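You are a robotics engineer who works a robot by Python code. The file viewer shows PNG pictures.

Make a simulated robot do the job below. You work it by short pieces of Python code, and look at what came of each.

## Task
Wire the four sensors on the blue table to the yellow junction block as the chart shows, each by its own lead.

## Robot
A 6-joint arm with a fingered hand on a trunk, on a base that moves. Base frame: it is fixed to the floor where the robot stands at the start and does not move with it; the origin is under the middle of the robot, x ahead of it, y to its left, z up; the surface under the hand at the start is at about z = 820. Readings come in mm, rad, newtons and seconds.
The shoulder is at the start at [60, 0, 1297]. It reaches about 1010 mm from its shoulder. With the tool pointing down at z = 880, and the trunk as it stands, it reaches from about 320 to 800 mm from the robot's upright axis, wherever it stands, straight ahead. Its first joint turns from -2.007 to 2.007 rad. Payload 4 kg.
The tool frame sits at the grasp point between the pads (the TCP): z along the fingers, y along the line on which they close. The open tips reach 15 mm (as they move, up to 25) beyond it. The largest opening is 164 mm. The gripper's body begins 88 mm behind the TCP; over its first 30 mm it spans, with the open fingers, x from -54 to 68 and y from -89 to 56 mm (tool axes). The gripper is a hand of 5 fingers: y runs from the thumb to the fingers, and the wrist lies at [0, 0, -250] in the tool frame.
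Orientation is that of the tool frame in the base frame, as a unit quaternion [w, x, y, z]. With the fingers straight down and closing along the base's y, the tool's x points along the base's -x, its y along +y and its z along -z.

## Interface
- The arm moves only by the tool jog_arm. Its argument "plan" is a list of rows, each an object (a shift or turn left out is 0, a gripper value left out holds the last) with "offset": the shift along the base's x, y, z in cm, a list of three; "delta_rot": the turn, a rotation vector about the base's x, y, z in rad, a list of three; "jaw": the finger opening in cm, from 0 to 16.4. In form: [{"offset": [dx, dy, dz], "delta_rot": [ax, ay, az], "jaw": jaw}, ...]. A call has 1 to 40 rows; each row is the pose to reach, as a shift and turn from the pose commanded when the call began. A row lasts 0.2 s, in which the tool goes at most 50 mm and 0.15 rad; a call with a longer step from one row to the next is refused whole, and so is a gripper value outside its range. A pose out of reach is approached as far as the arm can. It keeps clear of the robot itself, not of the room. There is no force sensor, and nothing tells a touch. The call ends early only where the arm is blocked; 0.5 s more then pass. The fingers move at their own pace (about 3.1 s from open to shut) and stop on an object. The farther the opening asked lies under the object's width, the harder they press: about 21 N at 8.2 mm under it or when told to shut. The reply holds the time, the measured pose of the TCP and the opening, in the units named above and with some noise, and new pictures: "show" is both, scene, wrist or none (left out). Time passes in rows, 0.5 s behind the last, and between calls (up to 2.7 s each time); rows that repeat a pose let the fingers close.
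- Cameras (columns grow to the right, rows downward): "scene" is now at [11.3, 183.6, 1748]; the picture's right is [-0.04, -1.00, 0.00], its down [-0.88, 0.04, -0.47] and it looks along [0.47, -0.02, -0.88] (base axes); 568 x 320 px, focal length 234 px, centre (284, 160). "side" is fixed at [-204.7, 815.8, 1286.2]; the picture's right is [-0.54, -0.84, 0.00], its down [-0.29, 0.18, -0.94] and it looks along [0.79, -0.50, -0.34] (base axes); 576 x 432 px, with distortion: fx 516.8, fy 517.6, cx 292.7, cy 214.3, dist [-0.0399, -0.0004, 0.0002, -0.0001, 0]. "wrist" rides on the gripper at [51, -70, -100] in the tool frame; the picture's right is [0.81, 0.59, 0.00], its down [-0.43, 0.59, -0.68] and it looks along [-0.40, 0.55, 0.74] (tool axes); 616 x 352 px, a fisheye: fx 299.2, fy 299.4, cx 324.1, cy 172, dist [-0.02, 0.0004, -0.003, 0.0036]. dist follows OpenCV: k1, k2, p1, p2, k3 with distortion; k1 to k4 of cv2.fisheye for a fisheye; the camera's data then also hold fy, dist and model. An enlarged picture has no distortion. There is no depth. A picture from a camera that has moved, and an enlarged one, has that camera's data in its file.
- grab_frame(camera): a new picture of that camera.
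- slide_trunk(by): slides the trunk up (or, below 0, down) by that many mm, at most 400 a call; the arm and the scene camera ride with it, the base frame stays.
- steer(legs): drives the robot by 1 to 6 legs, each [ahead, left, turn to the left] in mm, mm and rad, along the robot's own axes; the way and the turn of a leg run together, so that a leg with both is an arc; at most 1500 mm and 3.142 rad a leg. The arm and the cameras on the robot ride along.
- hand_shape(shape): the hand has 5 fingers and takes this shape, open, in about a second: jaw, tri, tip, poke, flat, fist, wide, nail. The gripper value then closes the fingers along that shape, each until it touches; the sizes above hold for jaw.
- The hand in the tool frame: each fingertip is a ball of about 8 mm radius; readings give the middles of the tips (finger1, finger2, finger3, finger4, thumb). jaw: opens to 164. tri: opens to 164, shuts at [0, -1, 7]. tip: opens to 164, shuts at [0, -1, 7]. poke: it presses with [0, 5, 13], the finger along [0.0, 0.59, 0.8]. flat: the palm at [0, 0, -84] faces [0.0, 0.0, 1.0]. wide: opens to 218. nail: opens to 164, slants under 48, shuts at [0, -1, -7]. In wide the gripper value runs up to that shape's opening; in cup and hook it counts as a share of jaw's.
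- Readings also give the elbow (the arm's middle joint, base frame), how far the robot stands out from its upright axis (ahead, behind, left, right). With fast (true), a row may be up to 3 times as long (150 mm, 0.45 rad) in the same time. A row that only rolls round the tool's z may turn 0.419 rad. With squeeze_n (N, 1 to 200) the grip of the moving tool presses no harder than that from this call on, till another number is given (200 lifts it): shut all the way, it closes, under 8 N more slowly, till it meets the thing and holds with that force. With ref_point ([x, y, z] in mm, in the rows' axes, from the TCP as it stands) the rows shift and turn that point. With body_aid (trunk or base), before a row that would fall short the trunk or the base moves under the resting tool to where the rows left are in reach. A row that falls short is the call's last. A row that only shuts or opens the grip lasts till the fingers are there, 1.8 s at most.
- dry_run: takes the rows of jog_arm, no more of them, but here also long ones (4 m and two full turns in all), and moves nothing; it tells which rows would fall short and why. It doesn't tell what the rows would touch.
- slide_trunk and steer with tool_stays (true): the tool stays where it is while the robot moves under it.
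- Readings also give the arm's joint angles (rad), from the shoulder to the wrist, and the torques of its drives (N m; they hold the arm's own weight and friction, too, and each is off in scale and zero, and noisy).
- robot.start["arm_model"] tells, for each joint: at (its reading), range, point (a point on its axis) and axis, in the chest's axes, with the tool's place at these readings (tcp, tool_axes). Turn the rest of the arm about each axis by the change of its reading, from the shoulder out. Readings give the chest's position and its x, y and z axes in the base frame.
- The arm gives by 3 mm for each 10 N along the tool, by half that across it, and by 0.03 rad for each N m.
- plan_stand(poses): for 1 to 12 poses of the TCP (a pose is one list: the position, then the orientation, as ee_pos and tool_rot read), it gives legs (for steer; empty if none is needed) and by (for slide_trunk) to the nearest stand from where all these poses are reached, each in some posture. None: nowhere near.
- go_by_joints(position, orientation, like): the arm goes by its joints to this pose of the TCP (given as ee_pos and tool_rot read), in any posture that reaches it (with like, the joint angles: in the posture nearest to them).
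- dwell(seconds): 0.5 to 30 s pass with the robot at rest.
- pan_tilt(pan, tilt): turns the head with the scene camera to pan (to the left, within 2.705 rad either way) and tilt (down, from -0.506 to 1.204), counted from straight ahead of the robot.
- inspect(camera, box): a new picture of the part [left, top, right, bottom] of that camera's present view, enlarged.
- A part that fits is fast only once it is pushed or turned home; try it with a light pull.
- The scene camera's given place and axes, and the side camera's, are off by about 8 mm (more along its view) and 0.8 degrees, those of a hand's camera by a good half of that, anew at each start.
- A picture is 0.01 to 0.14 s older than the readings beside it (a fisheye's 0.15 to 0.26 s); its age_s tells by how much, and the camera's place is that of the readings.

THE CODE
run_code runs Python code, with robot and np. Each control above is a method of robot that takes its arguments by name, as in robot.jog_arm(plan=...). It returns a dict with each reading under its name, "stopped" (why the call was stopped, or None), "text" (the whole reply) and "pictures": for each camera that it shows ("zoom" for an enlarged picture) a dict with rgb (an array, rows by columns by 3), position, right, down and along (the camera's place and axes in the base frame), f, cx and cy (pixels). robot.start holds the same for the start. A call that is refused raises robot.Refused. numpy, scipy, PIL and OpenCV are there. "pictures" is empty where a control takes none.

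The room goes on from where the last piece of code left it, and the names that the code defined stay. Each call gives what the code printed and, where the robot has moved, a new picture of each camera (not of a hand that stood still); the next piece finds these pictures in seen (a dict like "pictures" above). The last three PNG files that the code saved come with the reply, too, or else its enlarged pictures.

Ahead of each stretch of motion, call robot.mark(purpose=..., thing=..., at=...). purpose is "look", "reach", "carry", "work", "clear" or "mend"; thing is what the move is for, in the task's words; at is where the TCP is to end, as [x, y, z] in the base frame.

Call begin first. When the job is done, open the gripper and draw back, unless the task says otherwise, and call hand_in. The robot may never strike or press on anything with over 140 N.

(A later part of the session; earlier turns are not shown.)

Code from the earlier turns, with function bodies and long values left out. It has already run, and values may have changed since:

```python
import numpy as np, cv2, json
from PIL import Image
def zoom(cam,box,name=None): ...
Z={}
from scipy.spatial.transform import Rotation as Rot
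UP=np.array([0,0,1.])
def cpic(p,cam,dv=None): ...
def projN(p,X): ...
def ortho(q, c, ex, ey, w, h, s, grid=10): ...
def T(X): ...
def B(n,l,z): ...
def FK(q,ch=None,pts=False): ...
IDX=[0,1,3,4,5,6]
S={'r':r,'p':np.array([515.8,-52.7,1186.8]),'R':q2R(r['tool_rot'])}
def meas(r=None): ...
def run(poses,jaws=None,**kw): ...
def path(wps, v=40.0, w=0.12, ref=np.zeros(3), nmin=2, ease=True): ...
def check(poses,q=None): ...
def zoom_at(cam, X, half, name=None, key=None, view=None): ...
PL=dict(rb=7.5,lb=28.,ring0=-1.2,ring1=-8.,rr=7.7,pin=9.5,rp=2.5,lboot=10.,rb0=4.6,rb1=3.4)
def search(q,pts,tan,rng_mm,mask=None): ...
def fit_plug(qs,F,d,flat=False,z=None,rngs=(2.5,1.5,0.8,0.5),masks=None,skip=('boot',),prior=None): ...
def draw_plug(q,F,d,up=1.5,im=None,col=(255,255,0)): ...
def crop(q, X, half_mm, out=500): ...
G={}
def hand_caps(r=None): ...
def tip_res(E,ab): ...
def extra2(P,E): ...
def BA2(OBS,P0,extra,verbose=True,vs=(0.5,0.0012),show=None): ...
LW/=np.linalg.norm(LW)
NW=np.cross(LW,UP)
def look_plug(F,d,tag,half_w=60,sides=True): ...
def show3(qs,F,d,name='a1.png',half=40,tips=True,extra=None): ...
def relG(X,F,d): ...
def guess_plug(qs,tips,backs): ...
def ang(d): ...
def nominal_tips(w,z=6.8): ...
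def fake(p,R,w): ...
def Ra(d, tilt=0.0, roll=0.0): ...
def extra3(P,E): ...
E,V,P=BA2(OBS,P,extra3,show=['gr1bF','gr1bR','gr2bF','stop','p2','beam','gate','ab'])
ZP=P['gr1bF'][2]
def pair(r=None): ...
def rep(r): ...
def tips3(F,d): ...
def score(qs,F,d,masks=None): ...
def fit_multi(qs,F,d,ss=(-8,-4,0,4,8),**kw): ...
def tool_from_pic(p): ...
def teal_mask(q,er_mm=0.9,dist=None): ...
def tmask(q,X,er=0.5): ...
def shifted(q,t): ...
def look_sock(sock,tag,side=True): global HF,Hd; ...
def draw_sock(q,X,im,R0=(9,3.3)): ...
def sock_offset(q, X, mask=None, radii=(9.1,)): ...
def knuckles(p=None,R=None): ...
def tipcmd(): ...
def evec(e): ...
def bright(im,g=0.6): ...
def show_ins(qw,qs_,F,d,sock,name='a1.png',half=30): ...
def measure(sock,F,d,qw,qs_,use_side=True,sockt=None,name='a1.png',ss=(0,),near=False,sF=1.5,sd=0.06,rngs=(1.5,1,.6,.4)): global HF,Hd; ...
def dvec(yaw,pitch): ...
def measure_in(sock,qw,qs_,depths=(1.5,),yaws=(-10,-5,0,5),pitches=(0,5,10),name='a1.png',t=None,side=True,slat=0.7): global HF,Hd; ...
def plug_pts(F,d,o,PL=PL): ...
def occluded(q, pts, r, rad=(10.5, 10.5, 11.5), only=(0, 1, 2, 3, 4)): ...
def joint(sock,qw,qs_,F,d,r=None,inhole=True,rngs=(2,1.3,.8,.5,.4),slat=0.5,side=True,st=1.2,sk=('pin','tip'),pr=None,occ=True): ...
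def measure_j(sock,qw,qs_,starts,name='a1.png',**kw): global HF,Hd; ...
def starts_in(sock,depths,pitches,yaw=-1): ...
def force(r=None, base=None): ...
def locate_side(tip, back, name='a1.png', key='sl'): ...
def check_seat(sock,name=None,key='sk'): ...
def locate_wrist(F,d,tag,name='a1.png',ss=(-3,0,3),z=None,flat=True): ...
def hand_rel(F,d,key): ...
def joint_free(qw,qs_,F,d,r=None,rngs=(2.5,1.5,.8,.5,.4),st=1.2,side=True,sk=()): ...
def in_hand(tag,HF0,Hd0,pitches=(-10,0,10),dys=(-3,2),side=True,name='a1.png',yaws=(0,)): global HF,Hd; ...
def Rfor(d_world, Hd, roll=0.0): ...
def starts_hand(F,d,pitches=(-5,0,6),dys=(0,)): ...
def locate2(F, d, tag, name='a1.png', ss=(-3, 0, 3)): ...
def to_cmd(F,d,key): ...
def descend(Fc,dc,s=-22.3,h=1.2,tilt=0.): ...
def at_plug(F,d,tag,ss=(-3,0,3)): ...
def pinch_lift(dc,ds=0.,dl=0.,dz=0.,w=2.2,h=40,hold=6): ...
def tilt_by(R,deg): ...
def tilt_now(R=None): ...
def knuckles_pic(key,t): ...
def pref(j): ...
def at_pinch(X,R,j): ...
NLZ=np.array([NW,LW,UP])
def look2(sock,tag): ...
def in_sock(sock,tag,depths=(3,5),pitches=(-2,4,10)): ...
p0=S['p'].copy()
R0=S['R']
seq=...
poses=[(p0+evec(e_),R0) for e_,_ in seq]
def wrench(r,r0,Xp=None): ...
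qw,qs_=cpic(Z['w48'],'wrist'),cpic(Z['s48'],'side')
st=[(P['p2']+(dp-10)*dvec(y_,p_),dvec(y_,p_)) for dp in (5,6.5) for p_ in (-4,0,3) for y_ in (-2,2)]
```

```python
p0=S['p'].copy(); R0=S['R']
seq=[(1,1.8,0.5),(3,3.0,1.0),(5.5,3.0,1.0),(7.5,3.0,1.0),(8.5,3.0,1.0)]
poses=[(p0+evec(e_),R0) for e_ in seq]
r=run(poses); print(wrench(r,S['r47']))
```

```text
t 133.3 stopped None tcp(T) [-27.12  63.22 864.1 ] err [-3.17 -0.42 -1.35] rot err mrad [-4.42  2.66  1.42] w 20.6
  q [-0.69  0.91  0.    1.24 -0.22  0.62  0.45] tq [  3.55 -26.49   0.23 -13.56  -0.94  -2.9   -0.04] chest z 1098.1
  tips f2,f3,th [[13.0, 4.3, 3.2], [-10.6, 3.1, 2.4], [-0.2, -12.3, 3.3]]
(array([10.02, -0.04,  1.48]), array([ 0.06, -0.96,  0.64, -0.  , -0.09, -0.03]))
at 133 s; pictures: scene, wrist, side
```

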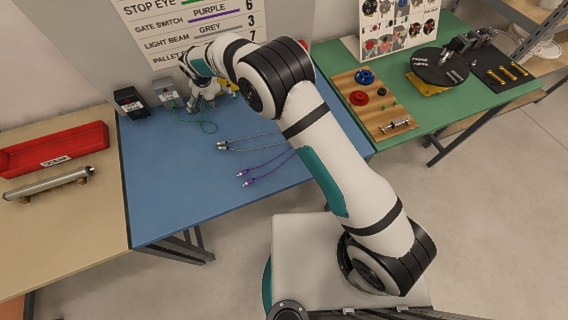

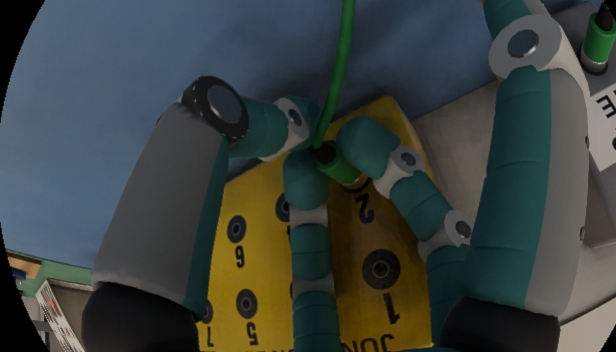

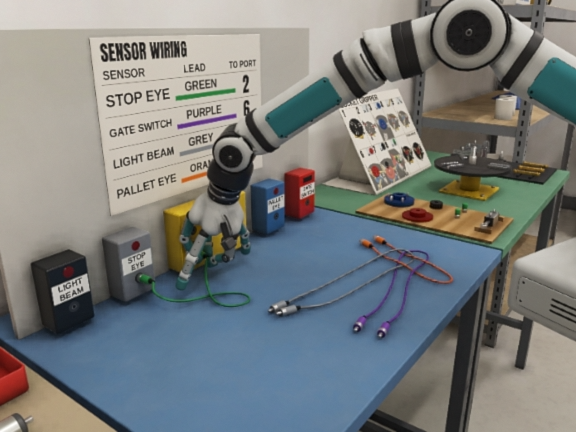

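```python
def in_sock(sock,tag,depths=(3,5),pitches=(-2,4,10),yaws=(-1,),new=True,r0=None,**kw):
    qw,qs_=look2(sock,tag) if new else (cpic(Z['w'+tag],'wrist'),cpic(Z['s'+tag],'side'))
    st=[(P[sock]+(dp-10)*dvec(y_,p_),dvec(y_,p_)) for dp in depths for p_ in pitches for y_ in yaws]
    e,dj,t=measure_j(sock,qw,qs_,st,slat=0.2,**kw)
    pt,Rt=tool_from_pic(Z['w'+tag]); Fn=P[sock]+evec(e)-10*dj; ft=np.array(S['r']['fingertips'])
    print('tips rel plug',[relG(pt+t+Rt@ft[i],Fn,dj).round(1).tolist() for i in (1,2,4)],'knuckles',knuckles_pic('w'+tag,t),'tilt',round(tilt_now(),1),'true-cmd',NLZ@(pt+t-S['p']))
    if r0 is not None: print('force',wrench(S['r'],r0)[0])
    return Fn,dj,pt+t-S['p']
Fn,dj,off=in_sock('p2','49',depths=(6,8,10),pitches=(-2,3),yaws=(-2,2),rngs=(1.5,1,.6,.4,.4))
```

```text
score 85.8 tip-socket [ 9.7  -0.5  -0.31] yaw,pitch [-2.69 -1.05] cam shift [ 1.18 -1.49  0.83]
score 85.4 tip-socket [ 9.73 -0.48 -0.32] yaw,pitch [-2.63 -1.05] cam shift [ 1.21 -1.5   0.82]
score 63.7 tip-socket [12.2  -0.49 -1.1 ] yaw,pitch [ 0.67 -0.24] cam shift [-1.47 -0.45  1.89]
in hand [-1.7  25.25  8.35] [-0.07  0.91  0.41]
tips rel plug [[-22.3, -13.0, -4.1], [-21.9, 10.6, -3.3], [-36.4, 1.4, -10.6]] knuckles [ -1.06  -4.34 -12.51] tilt 23.1 true-cmd [-3.   -0.23 -1.96]
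at 133 s; pictures: a1.png
```

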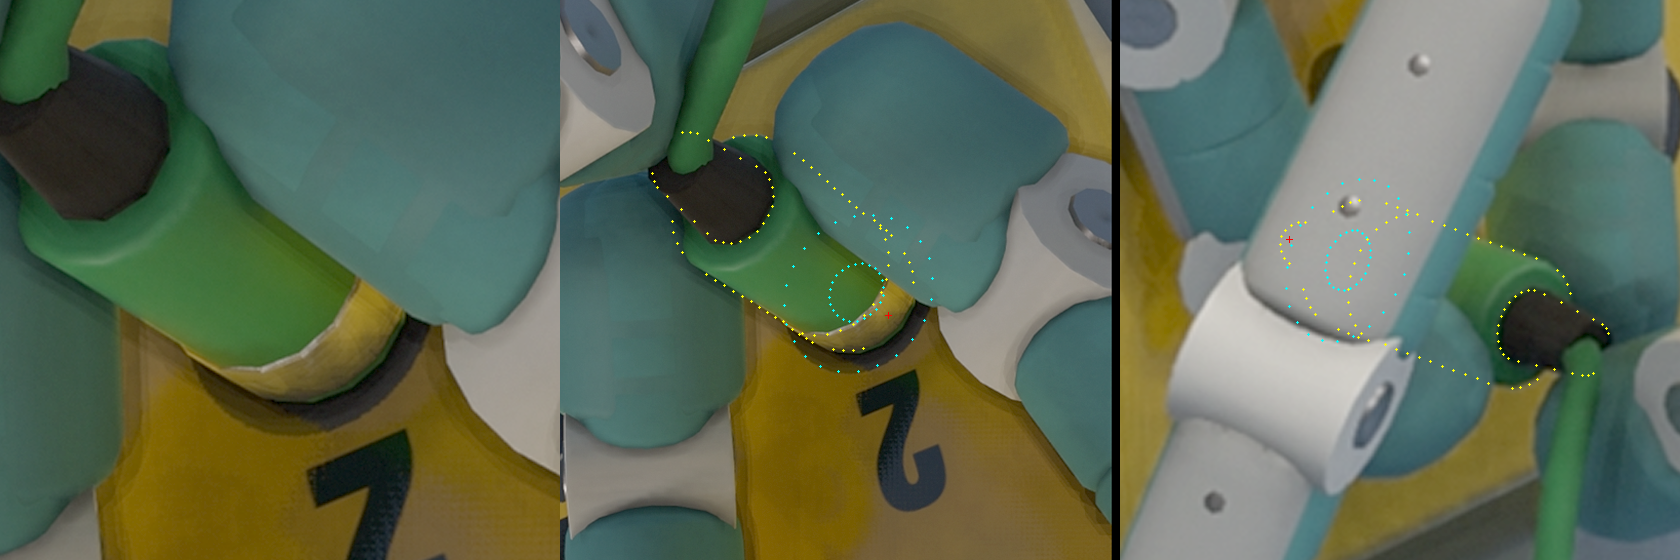

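```python
p0=S['p'].copy(); R0=S['R']
seq=[(-2,-0.4,-0.5),(-6,-0.8,-1.0),(-10,-1,-1.0),(-13.5,-1,-1.0),(-15,-1,-1.0)]
poses=[(p0+evec(e_),R0) for e_ in seq]
robot.mark(purpose='work',thing='light pull on green plug in port 2',at=poses[-1][0].tolist())
r=run(poses); print(wrench(r,S['r47']))
```

```text
t 134.8 stopped None tcp(T) [-40.15  61.86 863.1 ] err [-1.2  -0.77 -1.35] rot err mrad [-3.02  1.25  3.28] w 17.8
  q [-0.69  0.88  0.    1.3  -0.23  0.59  0.46] tq [  2.48 -24.5    0.56 -11.19  -0.35  -0.7   -0.09] chest z 1097.4
  tips f2,f3,th [[12.3, 16.4, 7.9], [-12.4, 16.0, 8.1], [0.6, -16.5, 7.5]]
(array([-0.42, -1.34,  3.74]), array([ 0.26,  0.3 , -0.3 ,  0.15,  0.03, -0.09]))
at 135 s; pictures: scene, wrist, side
```

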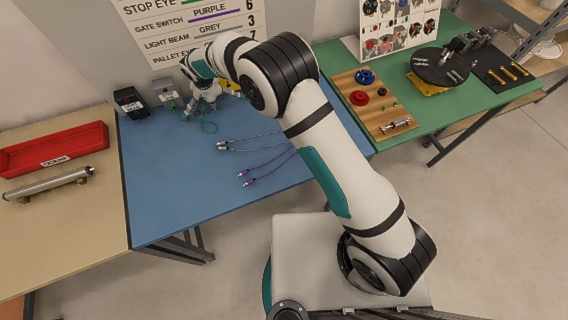

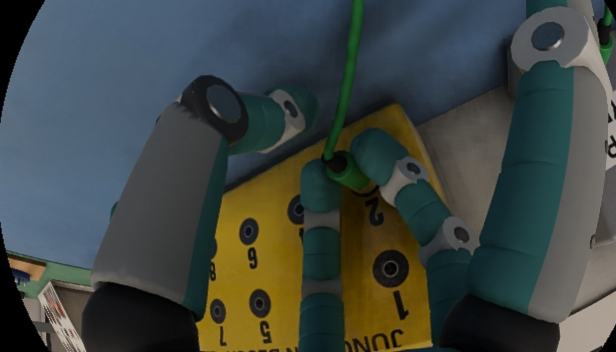

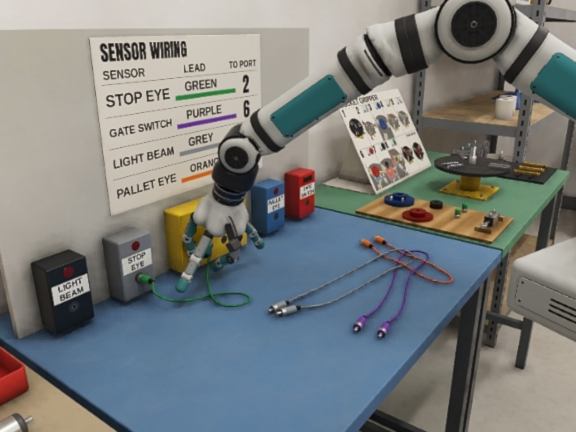

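```python
Fn,dj,off=in_sock('p2','50',depths=(6,8,10),pitches=(-2,3),yaws=(-1,),rngs=(1.5,1,.6,.4,.4))
```

```text
score 66.9 tip-socket [10.36 -0.24 -0.43] yaw,pitch [-0.19 -1.74] cam shift [ 0.78 -0.99  0.3 ]
score 66.3 tip-socket [10.42 -0.21 -0.45] yaw,pitch [-0.06 -1.69] cam shift [ 0.64 -0.95  0.35]
score 66.2 tip-socket [10.45 -0.2  -0.46] yaw,pitch [-0.05 -1.73] cam shift [ 0.76 -0.98  0.3 ]
in hand [-1.4  35.47 12.68] [-0.03  0.91  0.42]
tips rel plug [[-19.8, -13.0, -3.8], [-19.2, 11.7, -3.7], [-49.5, -0.1, -16.9]] knuckles [-5.77 -4.55 -9.53] tilt 23.1 true-cmd [ 1.57 -0.08 -0.89]
at 135 s; pictures: a1.png
```

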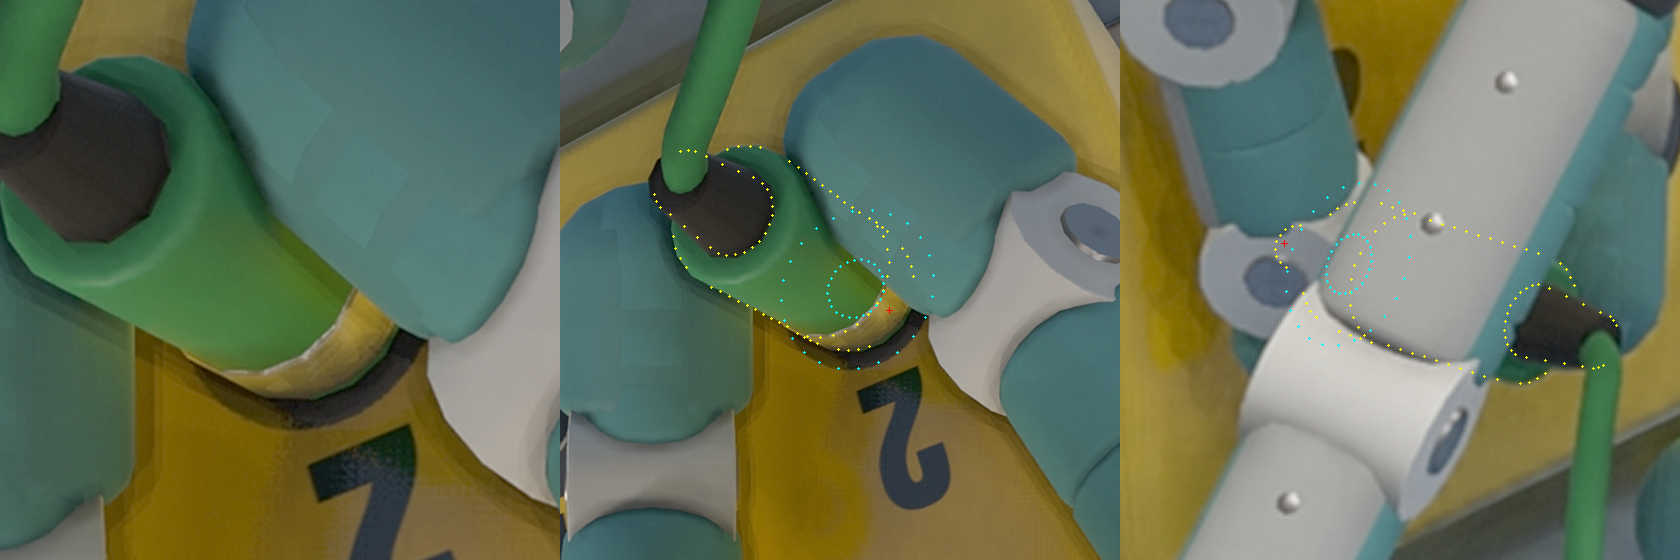

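```python
p0=S['p'].copy(); R0=S['R']
seq=[(-2.5,0.2,-0.7),(-5.5,0.4,-1.5),(-7,0.4,-1.8)]
poses=[(p0+evec(e_),R0) for e_ in seq]
r=run(poses); print(wrench(r,S['r47']))
```

```text
t 135.9 stopped None tcp(T) [-44.15  63.17 862.1 ] err [ 1.8   0.13 -0.55] rot err mrad [-2.23  1.67 -1.07] w 17.9
  q [-0.7   0.86  0.    1.33 -0.24  0.58  0.48] tq [  1.1  -23.38   0.68  -8.09  -0.18   0.19   0.02] chest z 1097.8
  tips f2,f3,th [[11.0, 17.3, 8.5], [-12.4, 16.0, 8.1], [0.6, -16.5, 7.5]]
(array([-4.76, -1.07,  2.35]), array([-0.  , -0.58,  0.41, -0.02, -0.06,  0.02]))
at 136 s; pictures: scene, wrist, side
```

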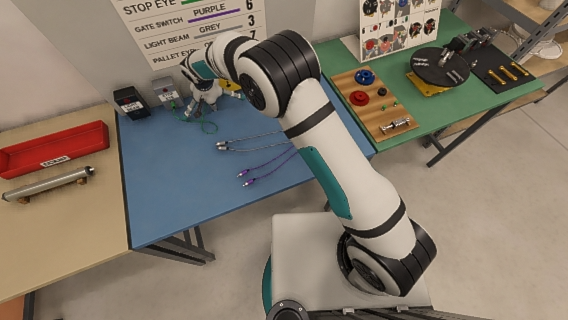

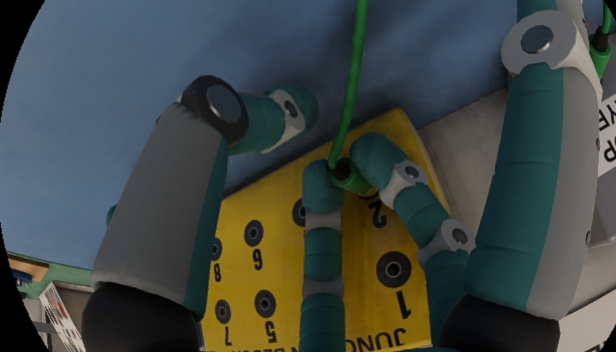

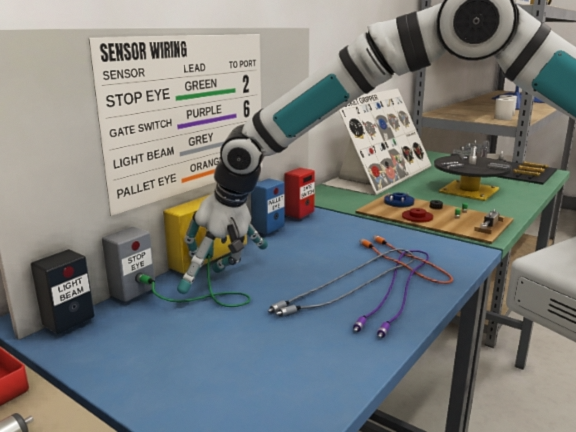

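```python
Fn,dj,off=in_sock('p2','51',depths=(6,8,10),pitches=(-2,3),yaws=(-1,),rngs=(1.5,1,.6,.4,.4))
z=zoom('side',[240,210,480,390],'a2.png')
```

```text
score 43.0 tip-socket [ 7.2  -1.57 -1.19] yaw,pitch [-0.56 -1.51] cam shift [-5.38  1.86  1.5 ]
score 37.6 tip-socket [ 6.63 -4.49 -3.06] yaw,pitch [-8.65 -7.51] cam shift [ 0.02 -0.24 -0.39]
score 36.6 tip-socket [ 8.65 -0.18  1.35] yaw,pitch [-1.56 -0.64] cam shift [ 0.62 -0.46 -0.65]
in hand [-4.32 43.79 17.76] [-0.04  0.91  0.41]
tips rel plug [[-28.5, -14.2, -2.8], [-29.0, 9.2, -2.5], [-59.3, -2.4, -15.7]] knuckles [-18.81 -17.51 -21.74] tilt 23.1 true-cmd [-4.31  0.98  1.42]
at 136 s; pictures: a1.png, a2.png
```

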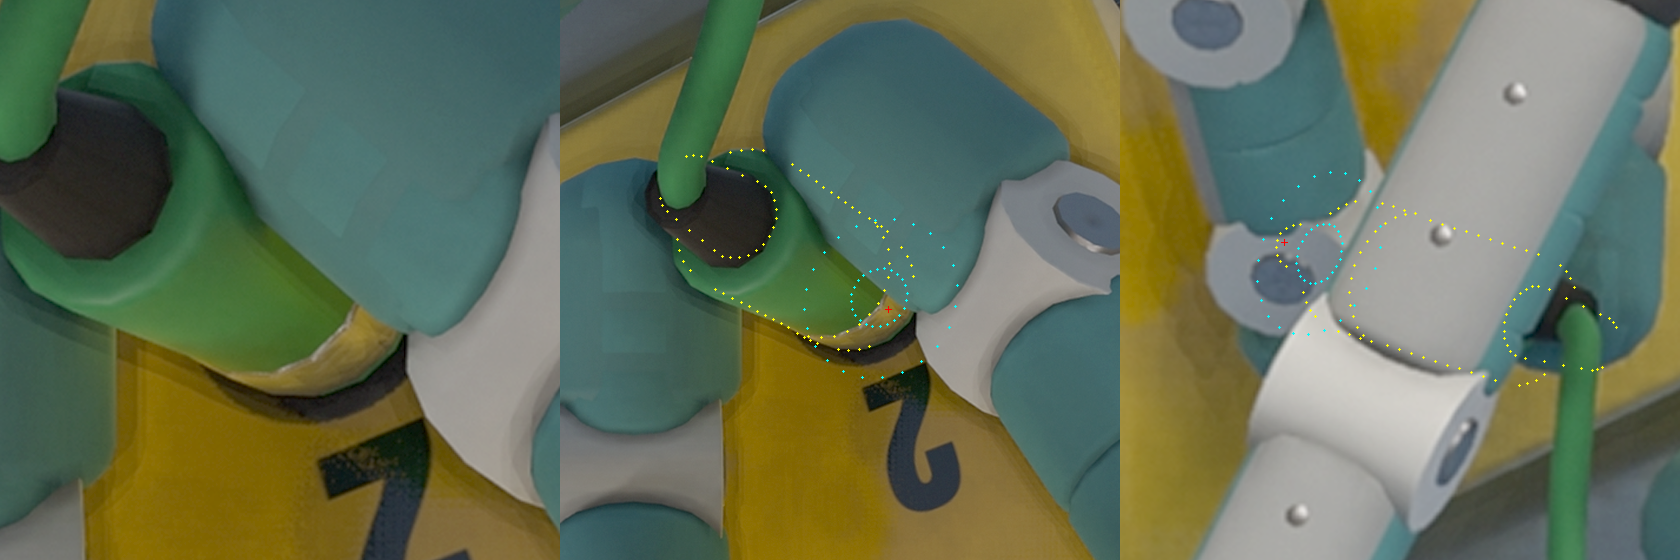

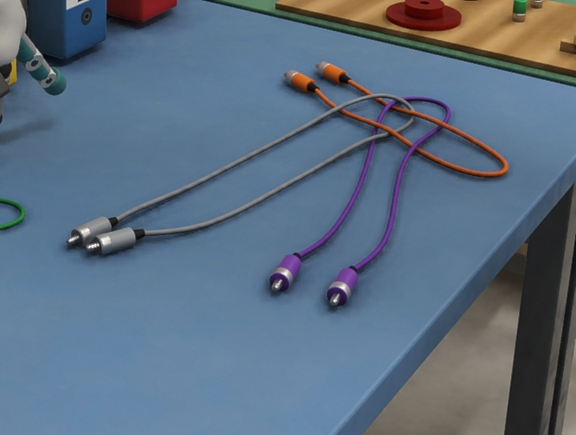

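```python
z=zoom('side',[372,236,462,292],'a1.png')
im=Image.fromarray(z['rgb']).resize((z['rgb'].shape[1]*2,z['rgb'].shape[0]*2),Image.BICUBIC); im.save('a1.png')
z2=zoom('side',[240,210,480,390]); q=cpic(z2,'side')
Image.fromarray(ortho(q,B(-260,-110,822.5),-LW,-NW,640,440,2,grid=50)).save('a2.png')
```

```text
at 136 s; pictures: a1.png, a2.png
```

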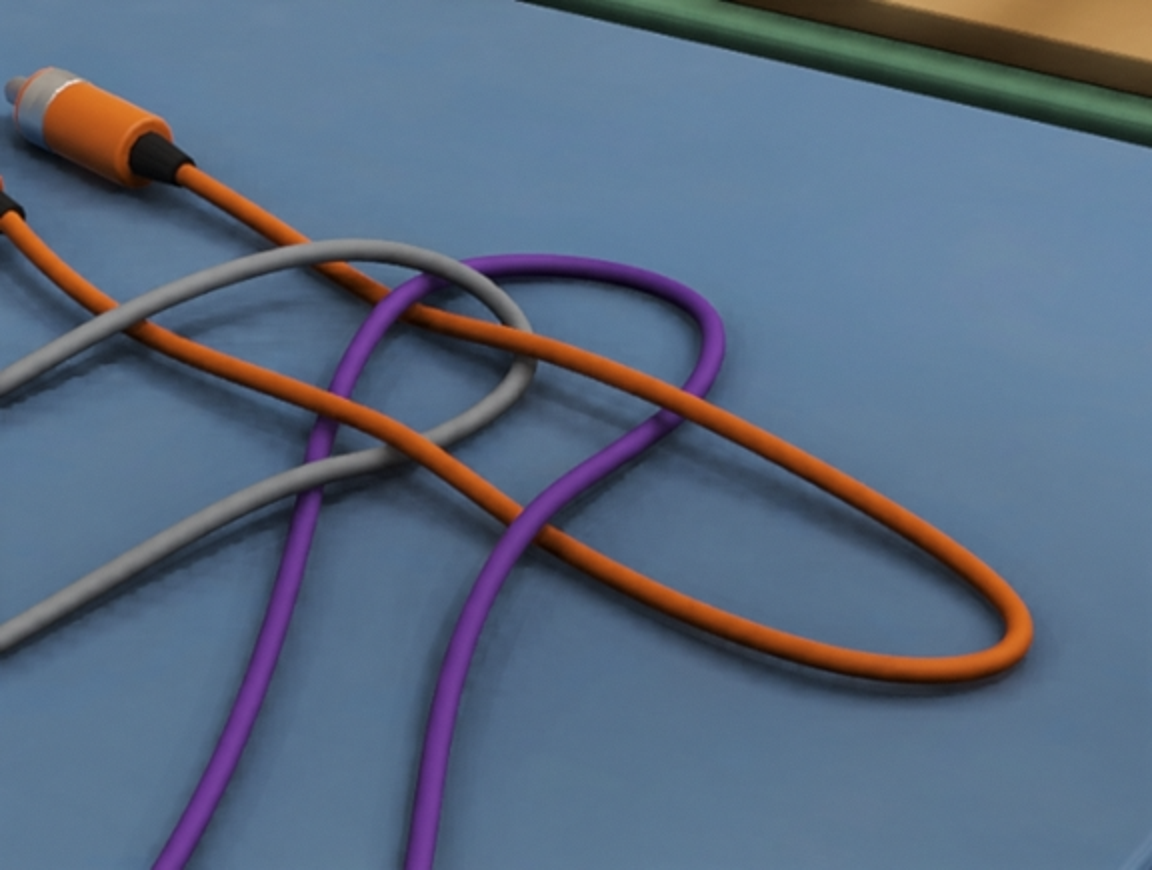

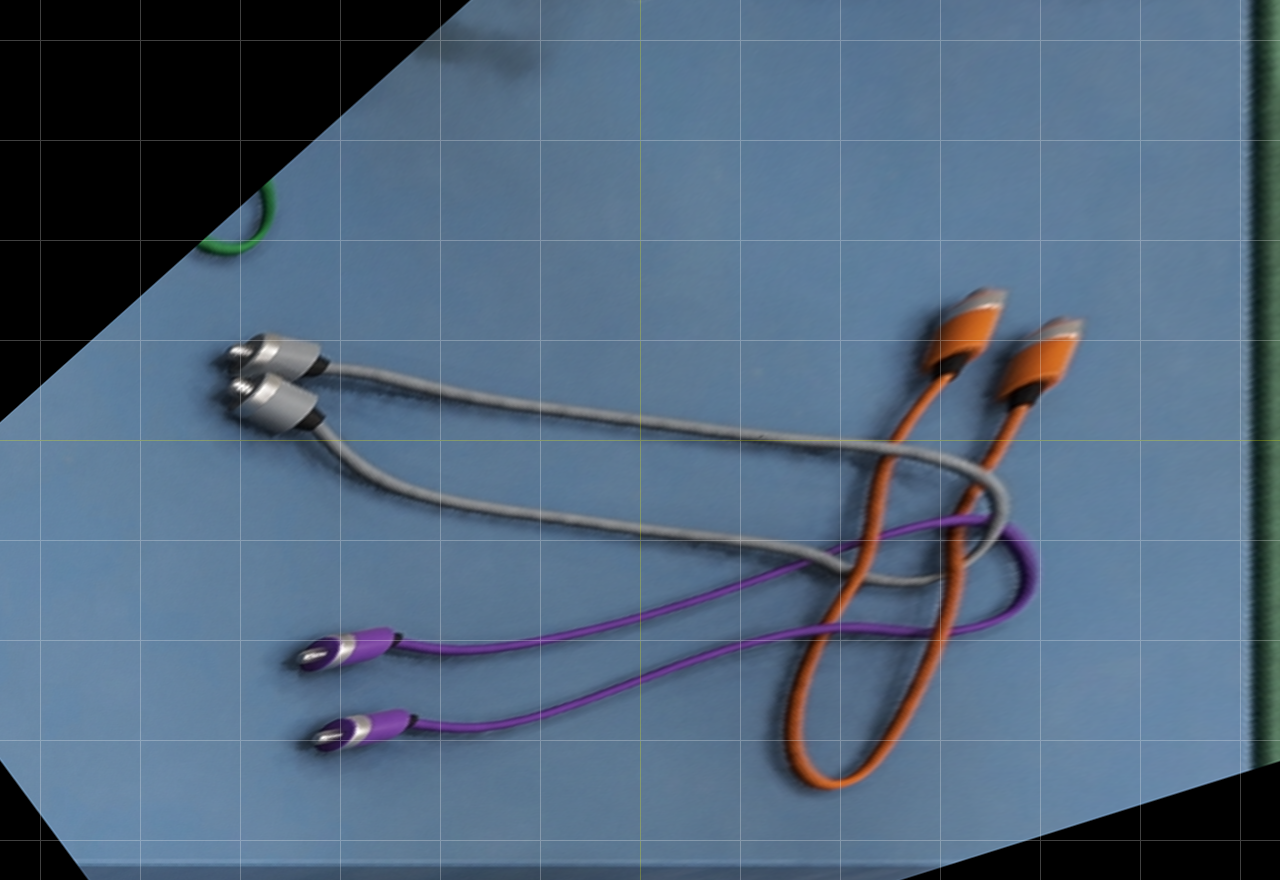

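```python
F,d=locate_side((354.5,331),(364.5,317)); G['pu1']=(F,d)
def release_rows(j=5.0):
    p0=S['p'].copy(); R0=S['R']
    return [(p0,R0),(p0-1.0*NW,R0),(p0-2.5*NW,R0)],[j,None,None]
def approach(F,d,first,v=36,w=0.13):
    # from the pose after the release to the spot over the plug
    R=Ra(d,0); ref=np.array([0,22.6,6.8]); X=F-24*d+42*UP
    return path(first+[(X+14*UP,R),(X,R)],v=v,w=w,ref=ref)
rel,rj=release_rows(); keep=(S['p'].copy(),S['R'].copy()); S['p'],S['R']=rel[-1]
ref=np.array([0,22.6,6.8]); X0=S['p']+S['R']@ref; R0=S['R']
Rg=Ra(d,0); rv=Rot.from_matrix(Rg@R0.T).as_rotvec(); Rm=lambda a:Rot.from_rotvec(rv*a).as_matrix()@R0
Xg=F-24*d+42*UP
first=[(X0-4*NW+18*UP,R0),(X0-45*NW+55*UP,Rm(0.04)),(X0*0.35+Xg*0.65+55*UP,Rm(0.7))]
poses=approach(F,d,first); S['p'],S['R']=keep
allp=rel+poses; Q=check(allp)
print([T(p+R@ref).round(0).tolist() for p,R in allp])
```

```text
score 56 [-371.02   58.    827.47] [100.85   0.  ]
24 rows; q min [-0.76  0.26  0.    1.33 -0.25  0.56 -1.37] max [-0.67  0.86  0.    2.18  0.06  0.74  0.49] step [0.02 0.07 0.   0.07 0.05 0.03 0.18]
[[-23.0, 64.0, 865.0], [-24.0, 64.0, 865.0], [-25.0, 64.0, 865.0], [-28.0, 64.0, 879.0], [-36.0, 64.0, 895.0], [-53.0, 64.0, 912.0], [-72.0, 64.0, 920.0], [-89.0, 63.0, 921.0], [-105.0, 62.0, 921.0], [-122.0, 60.0, 922.0], [-138.0, 58.0, 922.0], [-154.0, 56.0, 922.0], [-171.0, 54.0, 923.0], [-188.0, 52.0, 923.0], [-206.0, 49.0, 923.0], [-225.0, 47.0, 923.0], [-245.0, 45.0, 923.0], [-271.0, 42.0, 921.0], [-302.0, 40.0, 917.0], [-330.0, 37.0, 909.0], [-351.0, 36.0, 901.0], [-363.0, 35.0, 892.0], [-366.0, 34.0, 883.0], [-366.0, 34.0, 869.0]]
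at 136 s; pictures: a1.png
```

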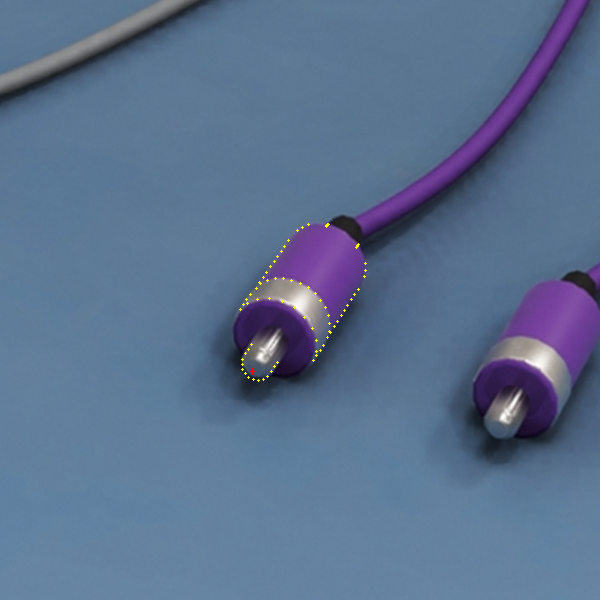

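```python
robot.mark(purpose='clear',thing='green lead',at=poses[3][0].tolist())
r=run(rel+poses[:4],rj+[None]*4) if False else None
# one flowing move: release, lift, go on to the purple plug
robot.mark(purpose='reach',thing='purple lead, first plug',at=poses[-1][0].tolist())
jw=rj+[None]*len(poses); jw[10]=4.0
r=run(allp,jw)
```

```text
t 141.7 stopped None tcp(T) [-362.21   12.38  875.7 ] err [ 0.03  0.15 -0.57] rot err mrad [-1.64  5.77 -4.45] w 40.1
  q [-0.75  0.31  0.    2.17  0.    0.67 -1.37] tq [  1.98 -13.65   0.15  -7.38   0.06  -0.08  -0.06] chest z 1097.9
  tips f2,f3,th [[16.9, 22.5, 7.2], [-16.8, 22.1, 7.0], [-0.5, -28.4, 6.5]]
at 142 s; pictures: scene, wrist, side
```

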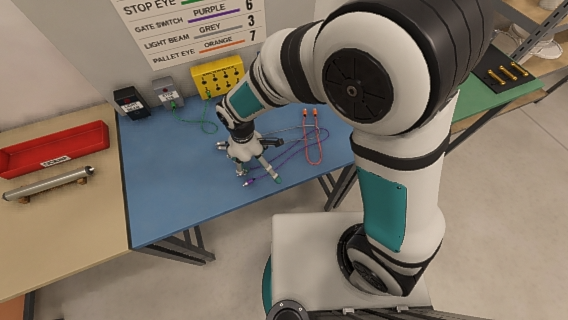

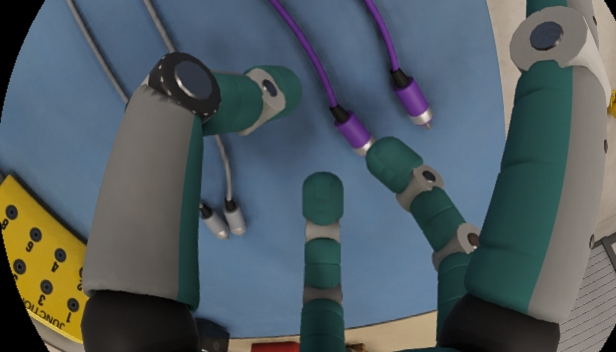

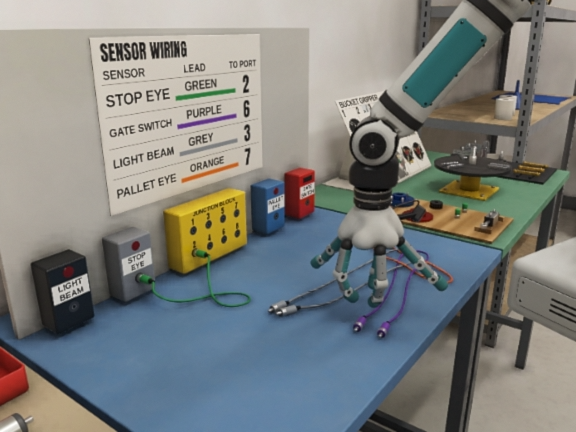

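```python
check_seat('p2','a2.png')
F,d=G['pu1']; Fw,dw,Fs,ds=locate2(F,d,'52')
```

```text
p2 score 60 depth 9.62 yaw,pitch [ 0.98 -3.76]
wrist [-371.49   55.52  827.45] [101.09   1.77] shift [-2.35 -0.93 -0.01] score 44
side  [-371.01   58.    827.47] [100.97  -0.06] rel wrist [ 2.34  0.95 -0.06] score 59
free depth [ 2.19  1.54 -5.33]
picture pose - reading [-1.17 -1.69 -0.52]  - command [-1.14 -1.54 -1.09]
at 142 s; pictures: a2.png, a1.png
```

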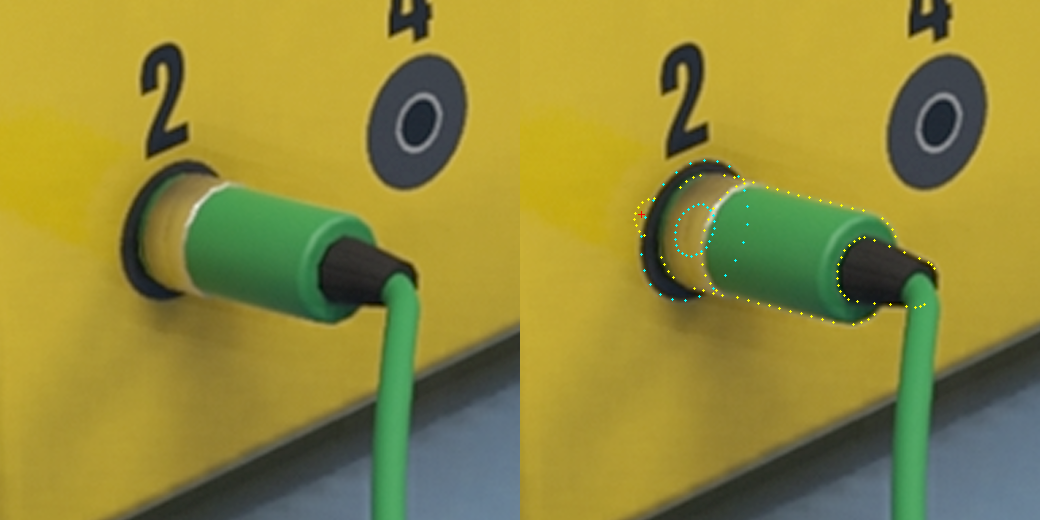

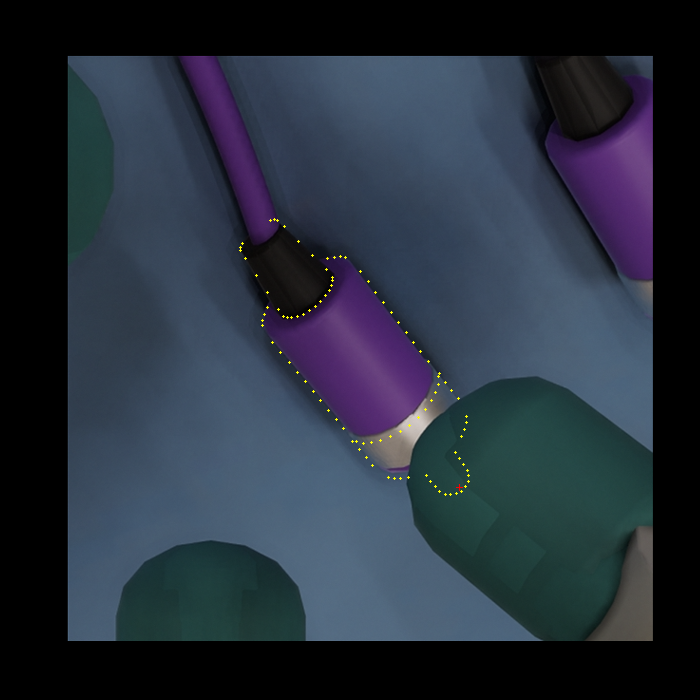

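```python
qw=cpic(Z['w52'],'wrist'); m=tmask(qw,Fw)
res=[]
for dz in (0,-3,-6):
    ray=(Fw-14*dw-qw['position']); ray/=abs(ray[2])
    F0=Fw-dz*ray; d0=dw.copy(); d0[2]=0
    Ff,df=fit_plug([qw],F0,d0,rngs=(1.5,1,.6,.4),masks=[m],skip=('pin','tip'),flat=True); print(dz,round(score([qw],Ff,df,[m])),relG(Ff,Fs,ds),ang(df)); res.append((score([qw],Ff,df,[m]),Ff,df))
_,Ff,df=max(res,key=lambda x:x[0])
c=crop(qw,Ff-18*df,30,700); c['rgb']=bright(c['rgb'],0.7); a=draw_plug(c,Ff,df,1)
qs_=cpic(Z['s52'],'side'); c=crop(qs_,Fs-18*ds,30,700); c['rgb']=bright(c['rgb'],0.8); b=draw_plug(c,Fs,ds,1)
Image.fromarray(np.hstack([a,b])).save('a1.png')
# the same check on the earlier green pick-up
for tg in ('37','9'):
    print(tg, 'w'+tg in Z)
```

```text
0 63 [ 0.08  0.62 -5.38] [100.86  -0.08]
-3 63 [ 0.06  0.61 -5.36] [100.86  -0.08]
-6 63 [ 0.06  0.61 -5.36] [100.86  -0.08]
37 True
9 True
at 142 s; pictures: a1.png
```

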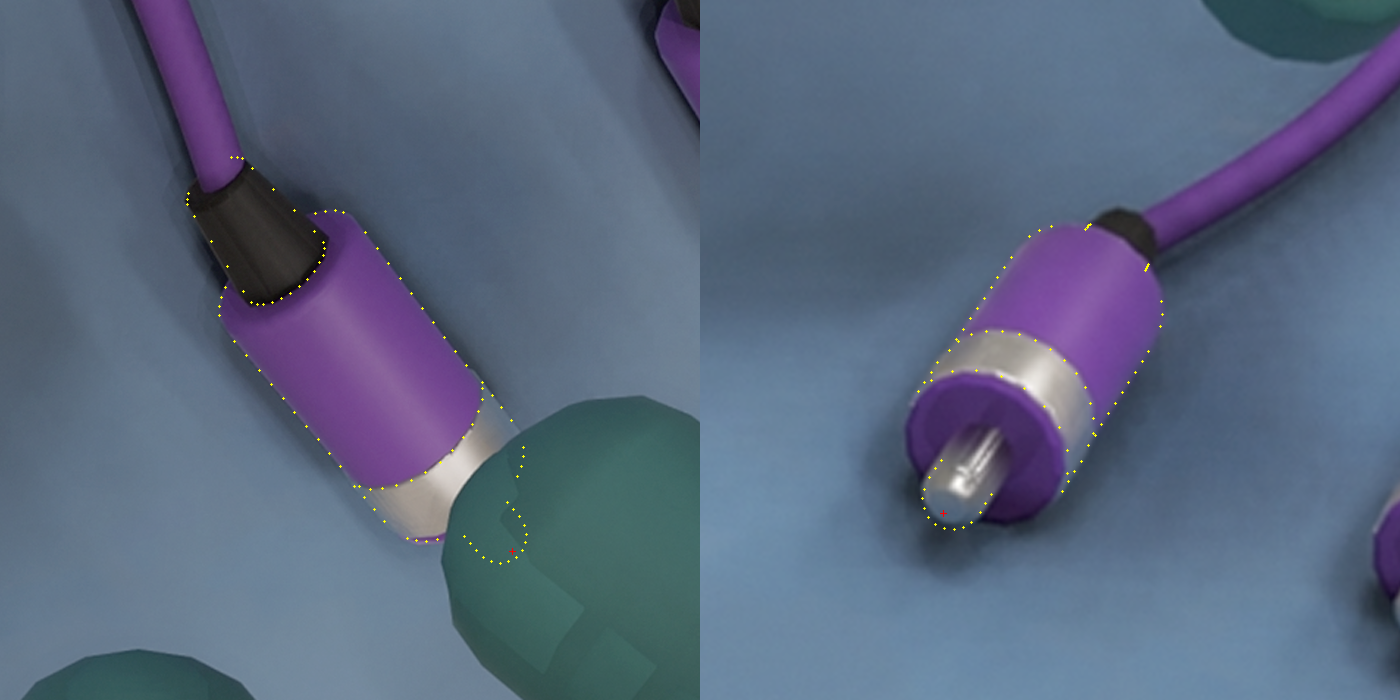

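```python
print(PL)
def edge_res(q,F,d,m=None,rg=0.9):
    pts,tan,tag=plug_pts(F,d,q['position']); tg,nr,wt,sc=search(q,pts,tan,rg,m); uv=projN(q,pts); c=projN(q,F-14*d)
    sgn=np.sign(((uv-c)*nr).sum(1)); e=((tg-uv)*nr).sum(1)*sgn/sc; tag=np.array(tag)
    return {t_:(round(float(np.median(e[(tag==t_)&(wt>0.3)])),2),int(((tag==t_)&(wt>0.3)).sum())) for t_ in dict.fromkeys(tag) if ((tag==t_)&(wt>0.3)).any()}
print('purple side',edge_res(qs_,Fs,ds))
print('purple wrist',edge_res(qw,Ff,df,m))
```

```text
{'rb': 7.0, 'lb': 28.0, 'ring0': -1.2, 'ring1': -8.0, 'rr': 7.2, 'pin': 10.0, 'rp': 2.5, 'lboot': 10.0, 'rb0': 3.9, 'rb1': 2.9}
purple side {np.str_('body'): (0.0, 20), np.str_('ringsil'): (0.0, 8), np.str_('ring1'): (0.07, 13), np.str_('ring0'): (0.07, 9), np.str_('rear'): (-0.04, 6), np.str_('pin'): (0.28, 6), np.str_('boot'): (0.17, 8), np.str_('tip'): (-0.49, 9)}
purple wrist {np.str_('body'): (-0.02, 20), np.str_('ringsil'): (0.03, 8), np.str_('ring1'): (-0.02, 13), np.str_('front'): (-0.32, 4), np.str_('rear'): (0.01, 8), np.str_('boot'): (0.3, 8), np.str_('base'): (-0.08, 13), np.str_('end'): (0.17, 5)}
at 142 s; pictures: none, as the robot has not moved
```

```python
for tg,hh in (('37',42),('38',1.2),('9',None)):
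    q=cpic(Z['w'+tg],'wrist'); pt,Rt=tool_from_pic(Z['w'+tg]); d0=Rt[:,1].copy(); d0[2]=0
    X=pt+Rt@np.array([0,22.6,6.8]); print(tg,'pair height over axis',X[2]-ZP, 'reading',meas(S['r'+tg])[0][2]-pt[2], 'chest',S['r'+tg]['chest position'][2])
    F0=X+23*d0; F0[2]=ZP; mm=tmask(q,F0)
    F1,d1=fit_multi([q],F0,d0,ss=(-4,0,4),flat=True,z=ZP,masks=[mm],skip=('pin','tip'))
    F2,d2=fit_plug([q],F1,d1,rngs=(1.5,1,.6,.4),masks=[mm],skip=('pin','tip'),flat=True); print('  score',round(score([q],F1,d1,[mm])),round(score([q],F2,d2,[mm])),'free z',F2[2]-ZP,T(F2))
# several fresh readings of the present pose
zs=[]
for i in range(8):
    pw=robot.grab_frame(camera='wrist')['pictures']['wrist']; zs.append(NLZ@(tool_from_pic(pw)[0]-S['p']))
print(np.round(zs,2))
qq=np.array(S['r']['joint angles']); print('FK-cmd',NLZ@(FK(qq,np.array(S['r']['chest position']))[0]-S['p']))
```

```text
37 pair height over axis 43.22602565108991 reading -0.8842645476622693 chest 1098.1
  score 63 64 free z -0.28426756436601863 [-349.28  279.73  827.18]
38 pair height over axis 0.8974008870760599 reading 0.1753193017354988 chest 1098.2
  score 60 60 free z -0.17718825188899245 [-349.22  278.63  827.29]
9 pair height over axis 2.5391024599202865 reading -1.2016827796508096 chest 1097.6
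  score 77 77 free z -0.039257480254832444 [-317.73  238.06  827.43]
[[-1.14 -1.54 -1.09]
 [-1.14 -1.54 -1.09]
 [-1.14 -1.54 -1.09]
 [-1.14 -1.54 -1.09]
 [-1.14 -1.54 -1.09]
 [-1.14 -1.54 -1.09]
 [-1.14 -1.54 -1.09]
 [-1.14 -1.54 -1.09]]
FK-cmd [-1.01 -1.35  0.55]
at 142 s; pictures: none, as the robot has not moved
```

```python
def draw_tips(tg,half=45,size=760):
    q=cpic(Z['s'+tg],'side'); r=S['r'+tg]; p,R=meas(r); C=p+R@np.array([0,10,0.])
    c=crop(q,C,half,size); im=bright(c['rgb'],0.8).copy()
    for i in (1,2,4):
        X=p+R@np.array(r['fingertips'][i]); v=X-c['position']; v/=np.linalg.norm(v); e1=np.cross(v,UP); e1/=np.linalg.norm(e1); e2=np.cross(v,e1)
        for a in np.linspace(0,2*np.pi,40):
            u=projN(c,X+9*(np.cos(a)*e1+np.sin(a)*e2)); cv2.circle(im,(int(u[0]),int(u[1])),1,(255,255,0),-1)
    return im
zoom_at('side',meas()[0],48,None,'s52b'); S['r52b']=S['r']
Image.fromarray(np.hstack([draw_tips('37'),draw_tips('52b')])).save('a1.png')
```

```text
at 142 s; pictures: a1.png
```

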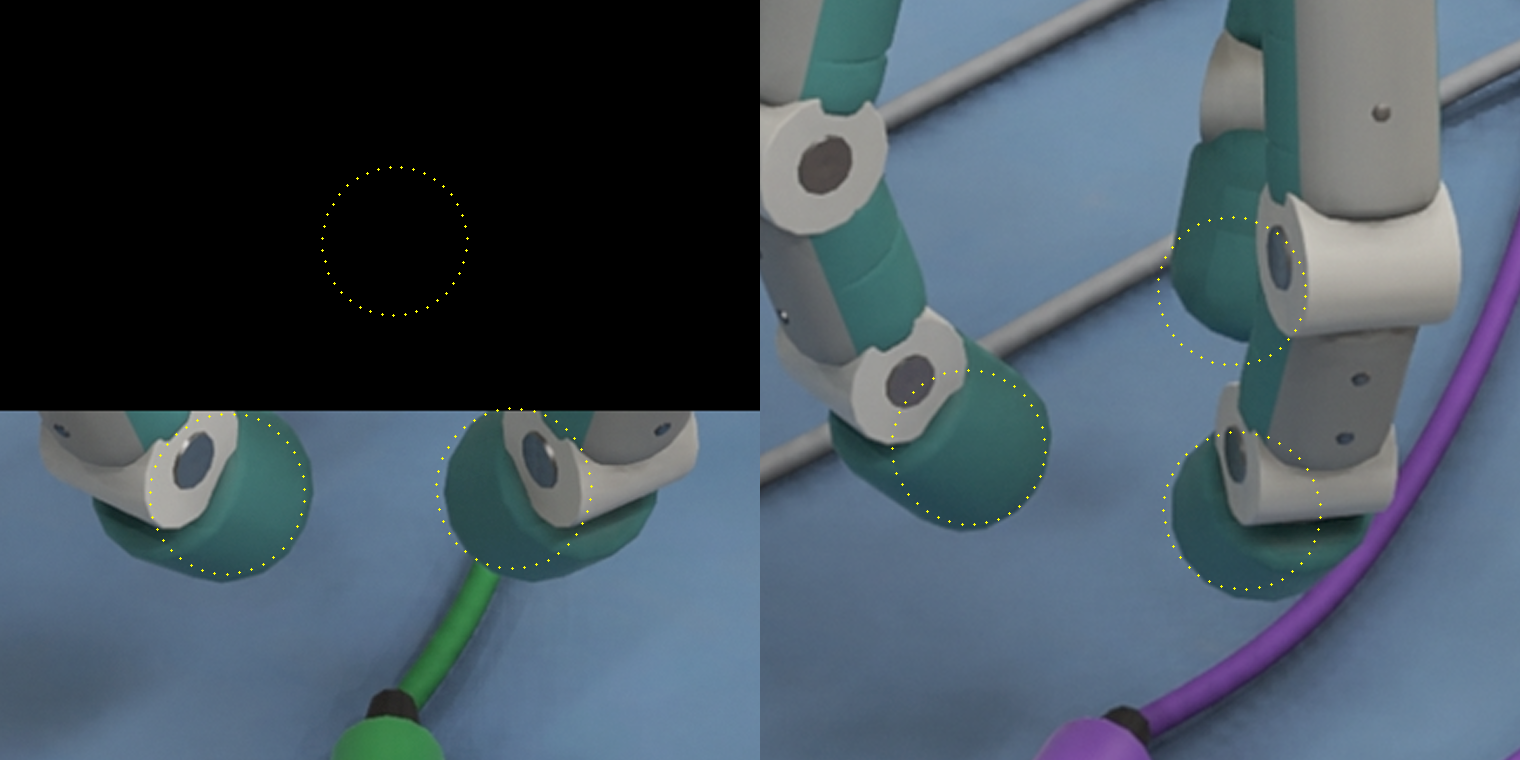

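```python
q=cpic(Z['s37'],'side'); pt,Rt=tool_from_pic(Z['w37']); d0=Rt[:,1].copy(); d0[2]=0
F0=B(-349.3,279.7,ZP); F1,d1=fit_multi([q],F0,d0,ss=(-3,0,3),flat=True,z=ZP,skip=())
print('green side',round(score([q],F1,d1)),edge_res(q,F1,d1))
c=crop(q,F1-14*d1,16,700); c['rgb']=bright(c['rgb'],0.8); a=draw_plug(c,F1,d1,1)
c=crop(qs_,Fs-14*ds,16,700); c['rgb']=bright(c['rgb'],0.8); b=draw_plug(c,Fs,ds,1)
Image.fromarray(np.hstack([a,b])).save('a1.png')
q37=cpic(Z['w37'],'wrist'); mm=tmask(q37,F1); F2,d2=fit_multi([q37],F1,d1,ss=(-3,0,3),flat=True,z=ZP,masks=[mm],skip=('pin','tip'))
c=crop(q37,F2-18*d2,26,700); c['rgb']=bright(c['rgb'],0.7); a=draw_plug(c,F2,d2,1)
c=crop(qw,Ff-18*df,26,700); c['rgb']=bright(c['rgb'],0.7); b=draw_plug(c,Ff,df,1)
Image.fromarray(np.hstack([a,b])).save('a2.png')
for k in ('w37','w52'): print(k,Z[k]['f'],Z[k]['cx'],Z[k]['cy'],Z[k]['rgb'].shape,np.linalg.norm((F2 if k=='w37' else Ff)-cpic(Z[k],'wrist')['position']))
```

```text
green side 61 {np.str_('body'): (0.01, 20), np.str_('ringsil'): (0.11, 8), np.str_('ring1'): (0.06, 13), np.str_('ring0'): (0.11, 9), np.str_('rear'): (-0.08, 6), np.str_('pin'): (0.31, 6), np.str_('boot'): (0.06, 8), np.str_('tip'): (-0.39, 9)}
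w37 1427.3 145.9 536.8 (616, 616, 3) 190.25474516828427
w52 1437.7 155.9 511.7 (616, 616, 3) 193.50093723987612
at 142 s; pictures: a1.png, a2.png
```

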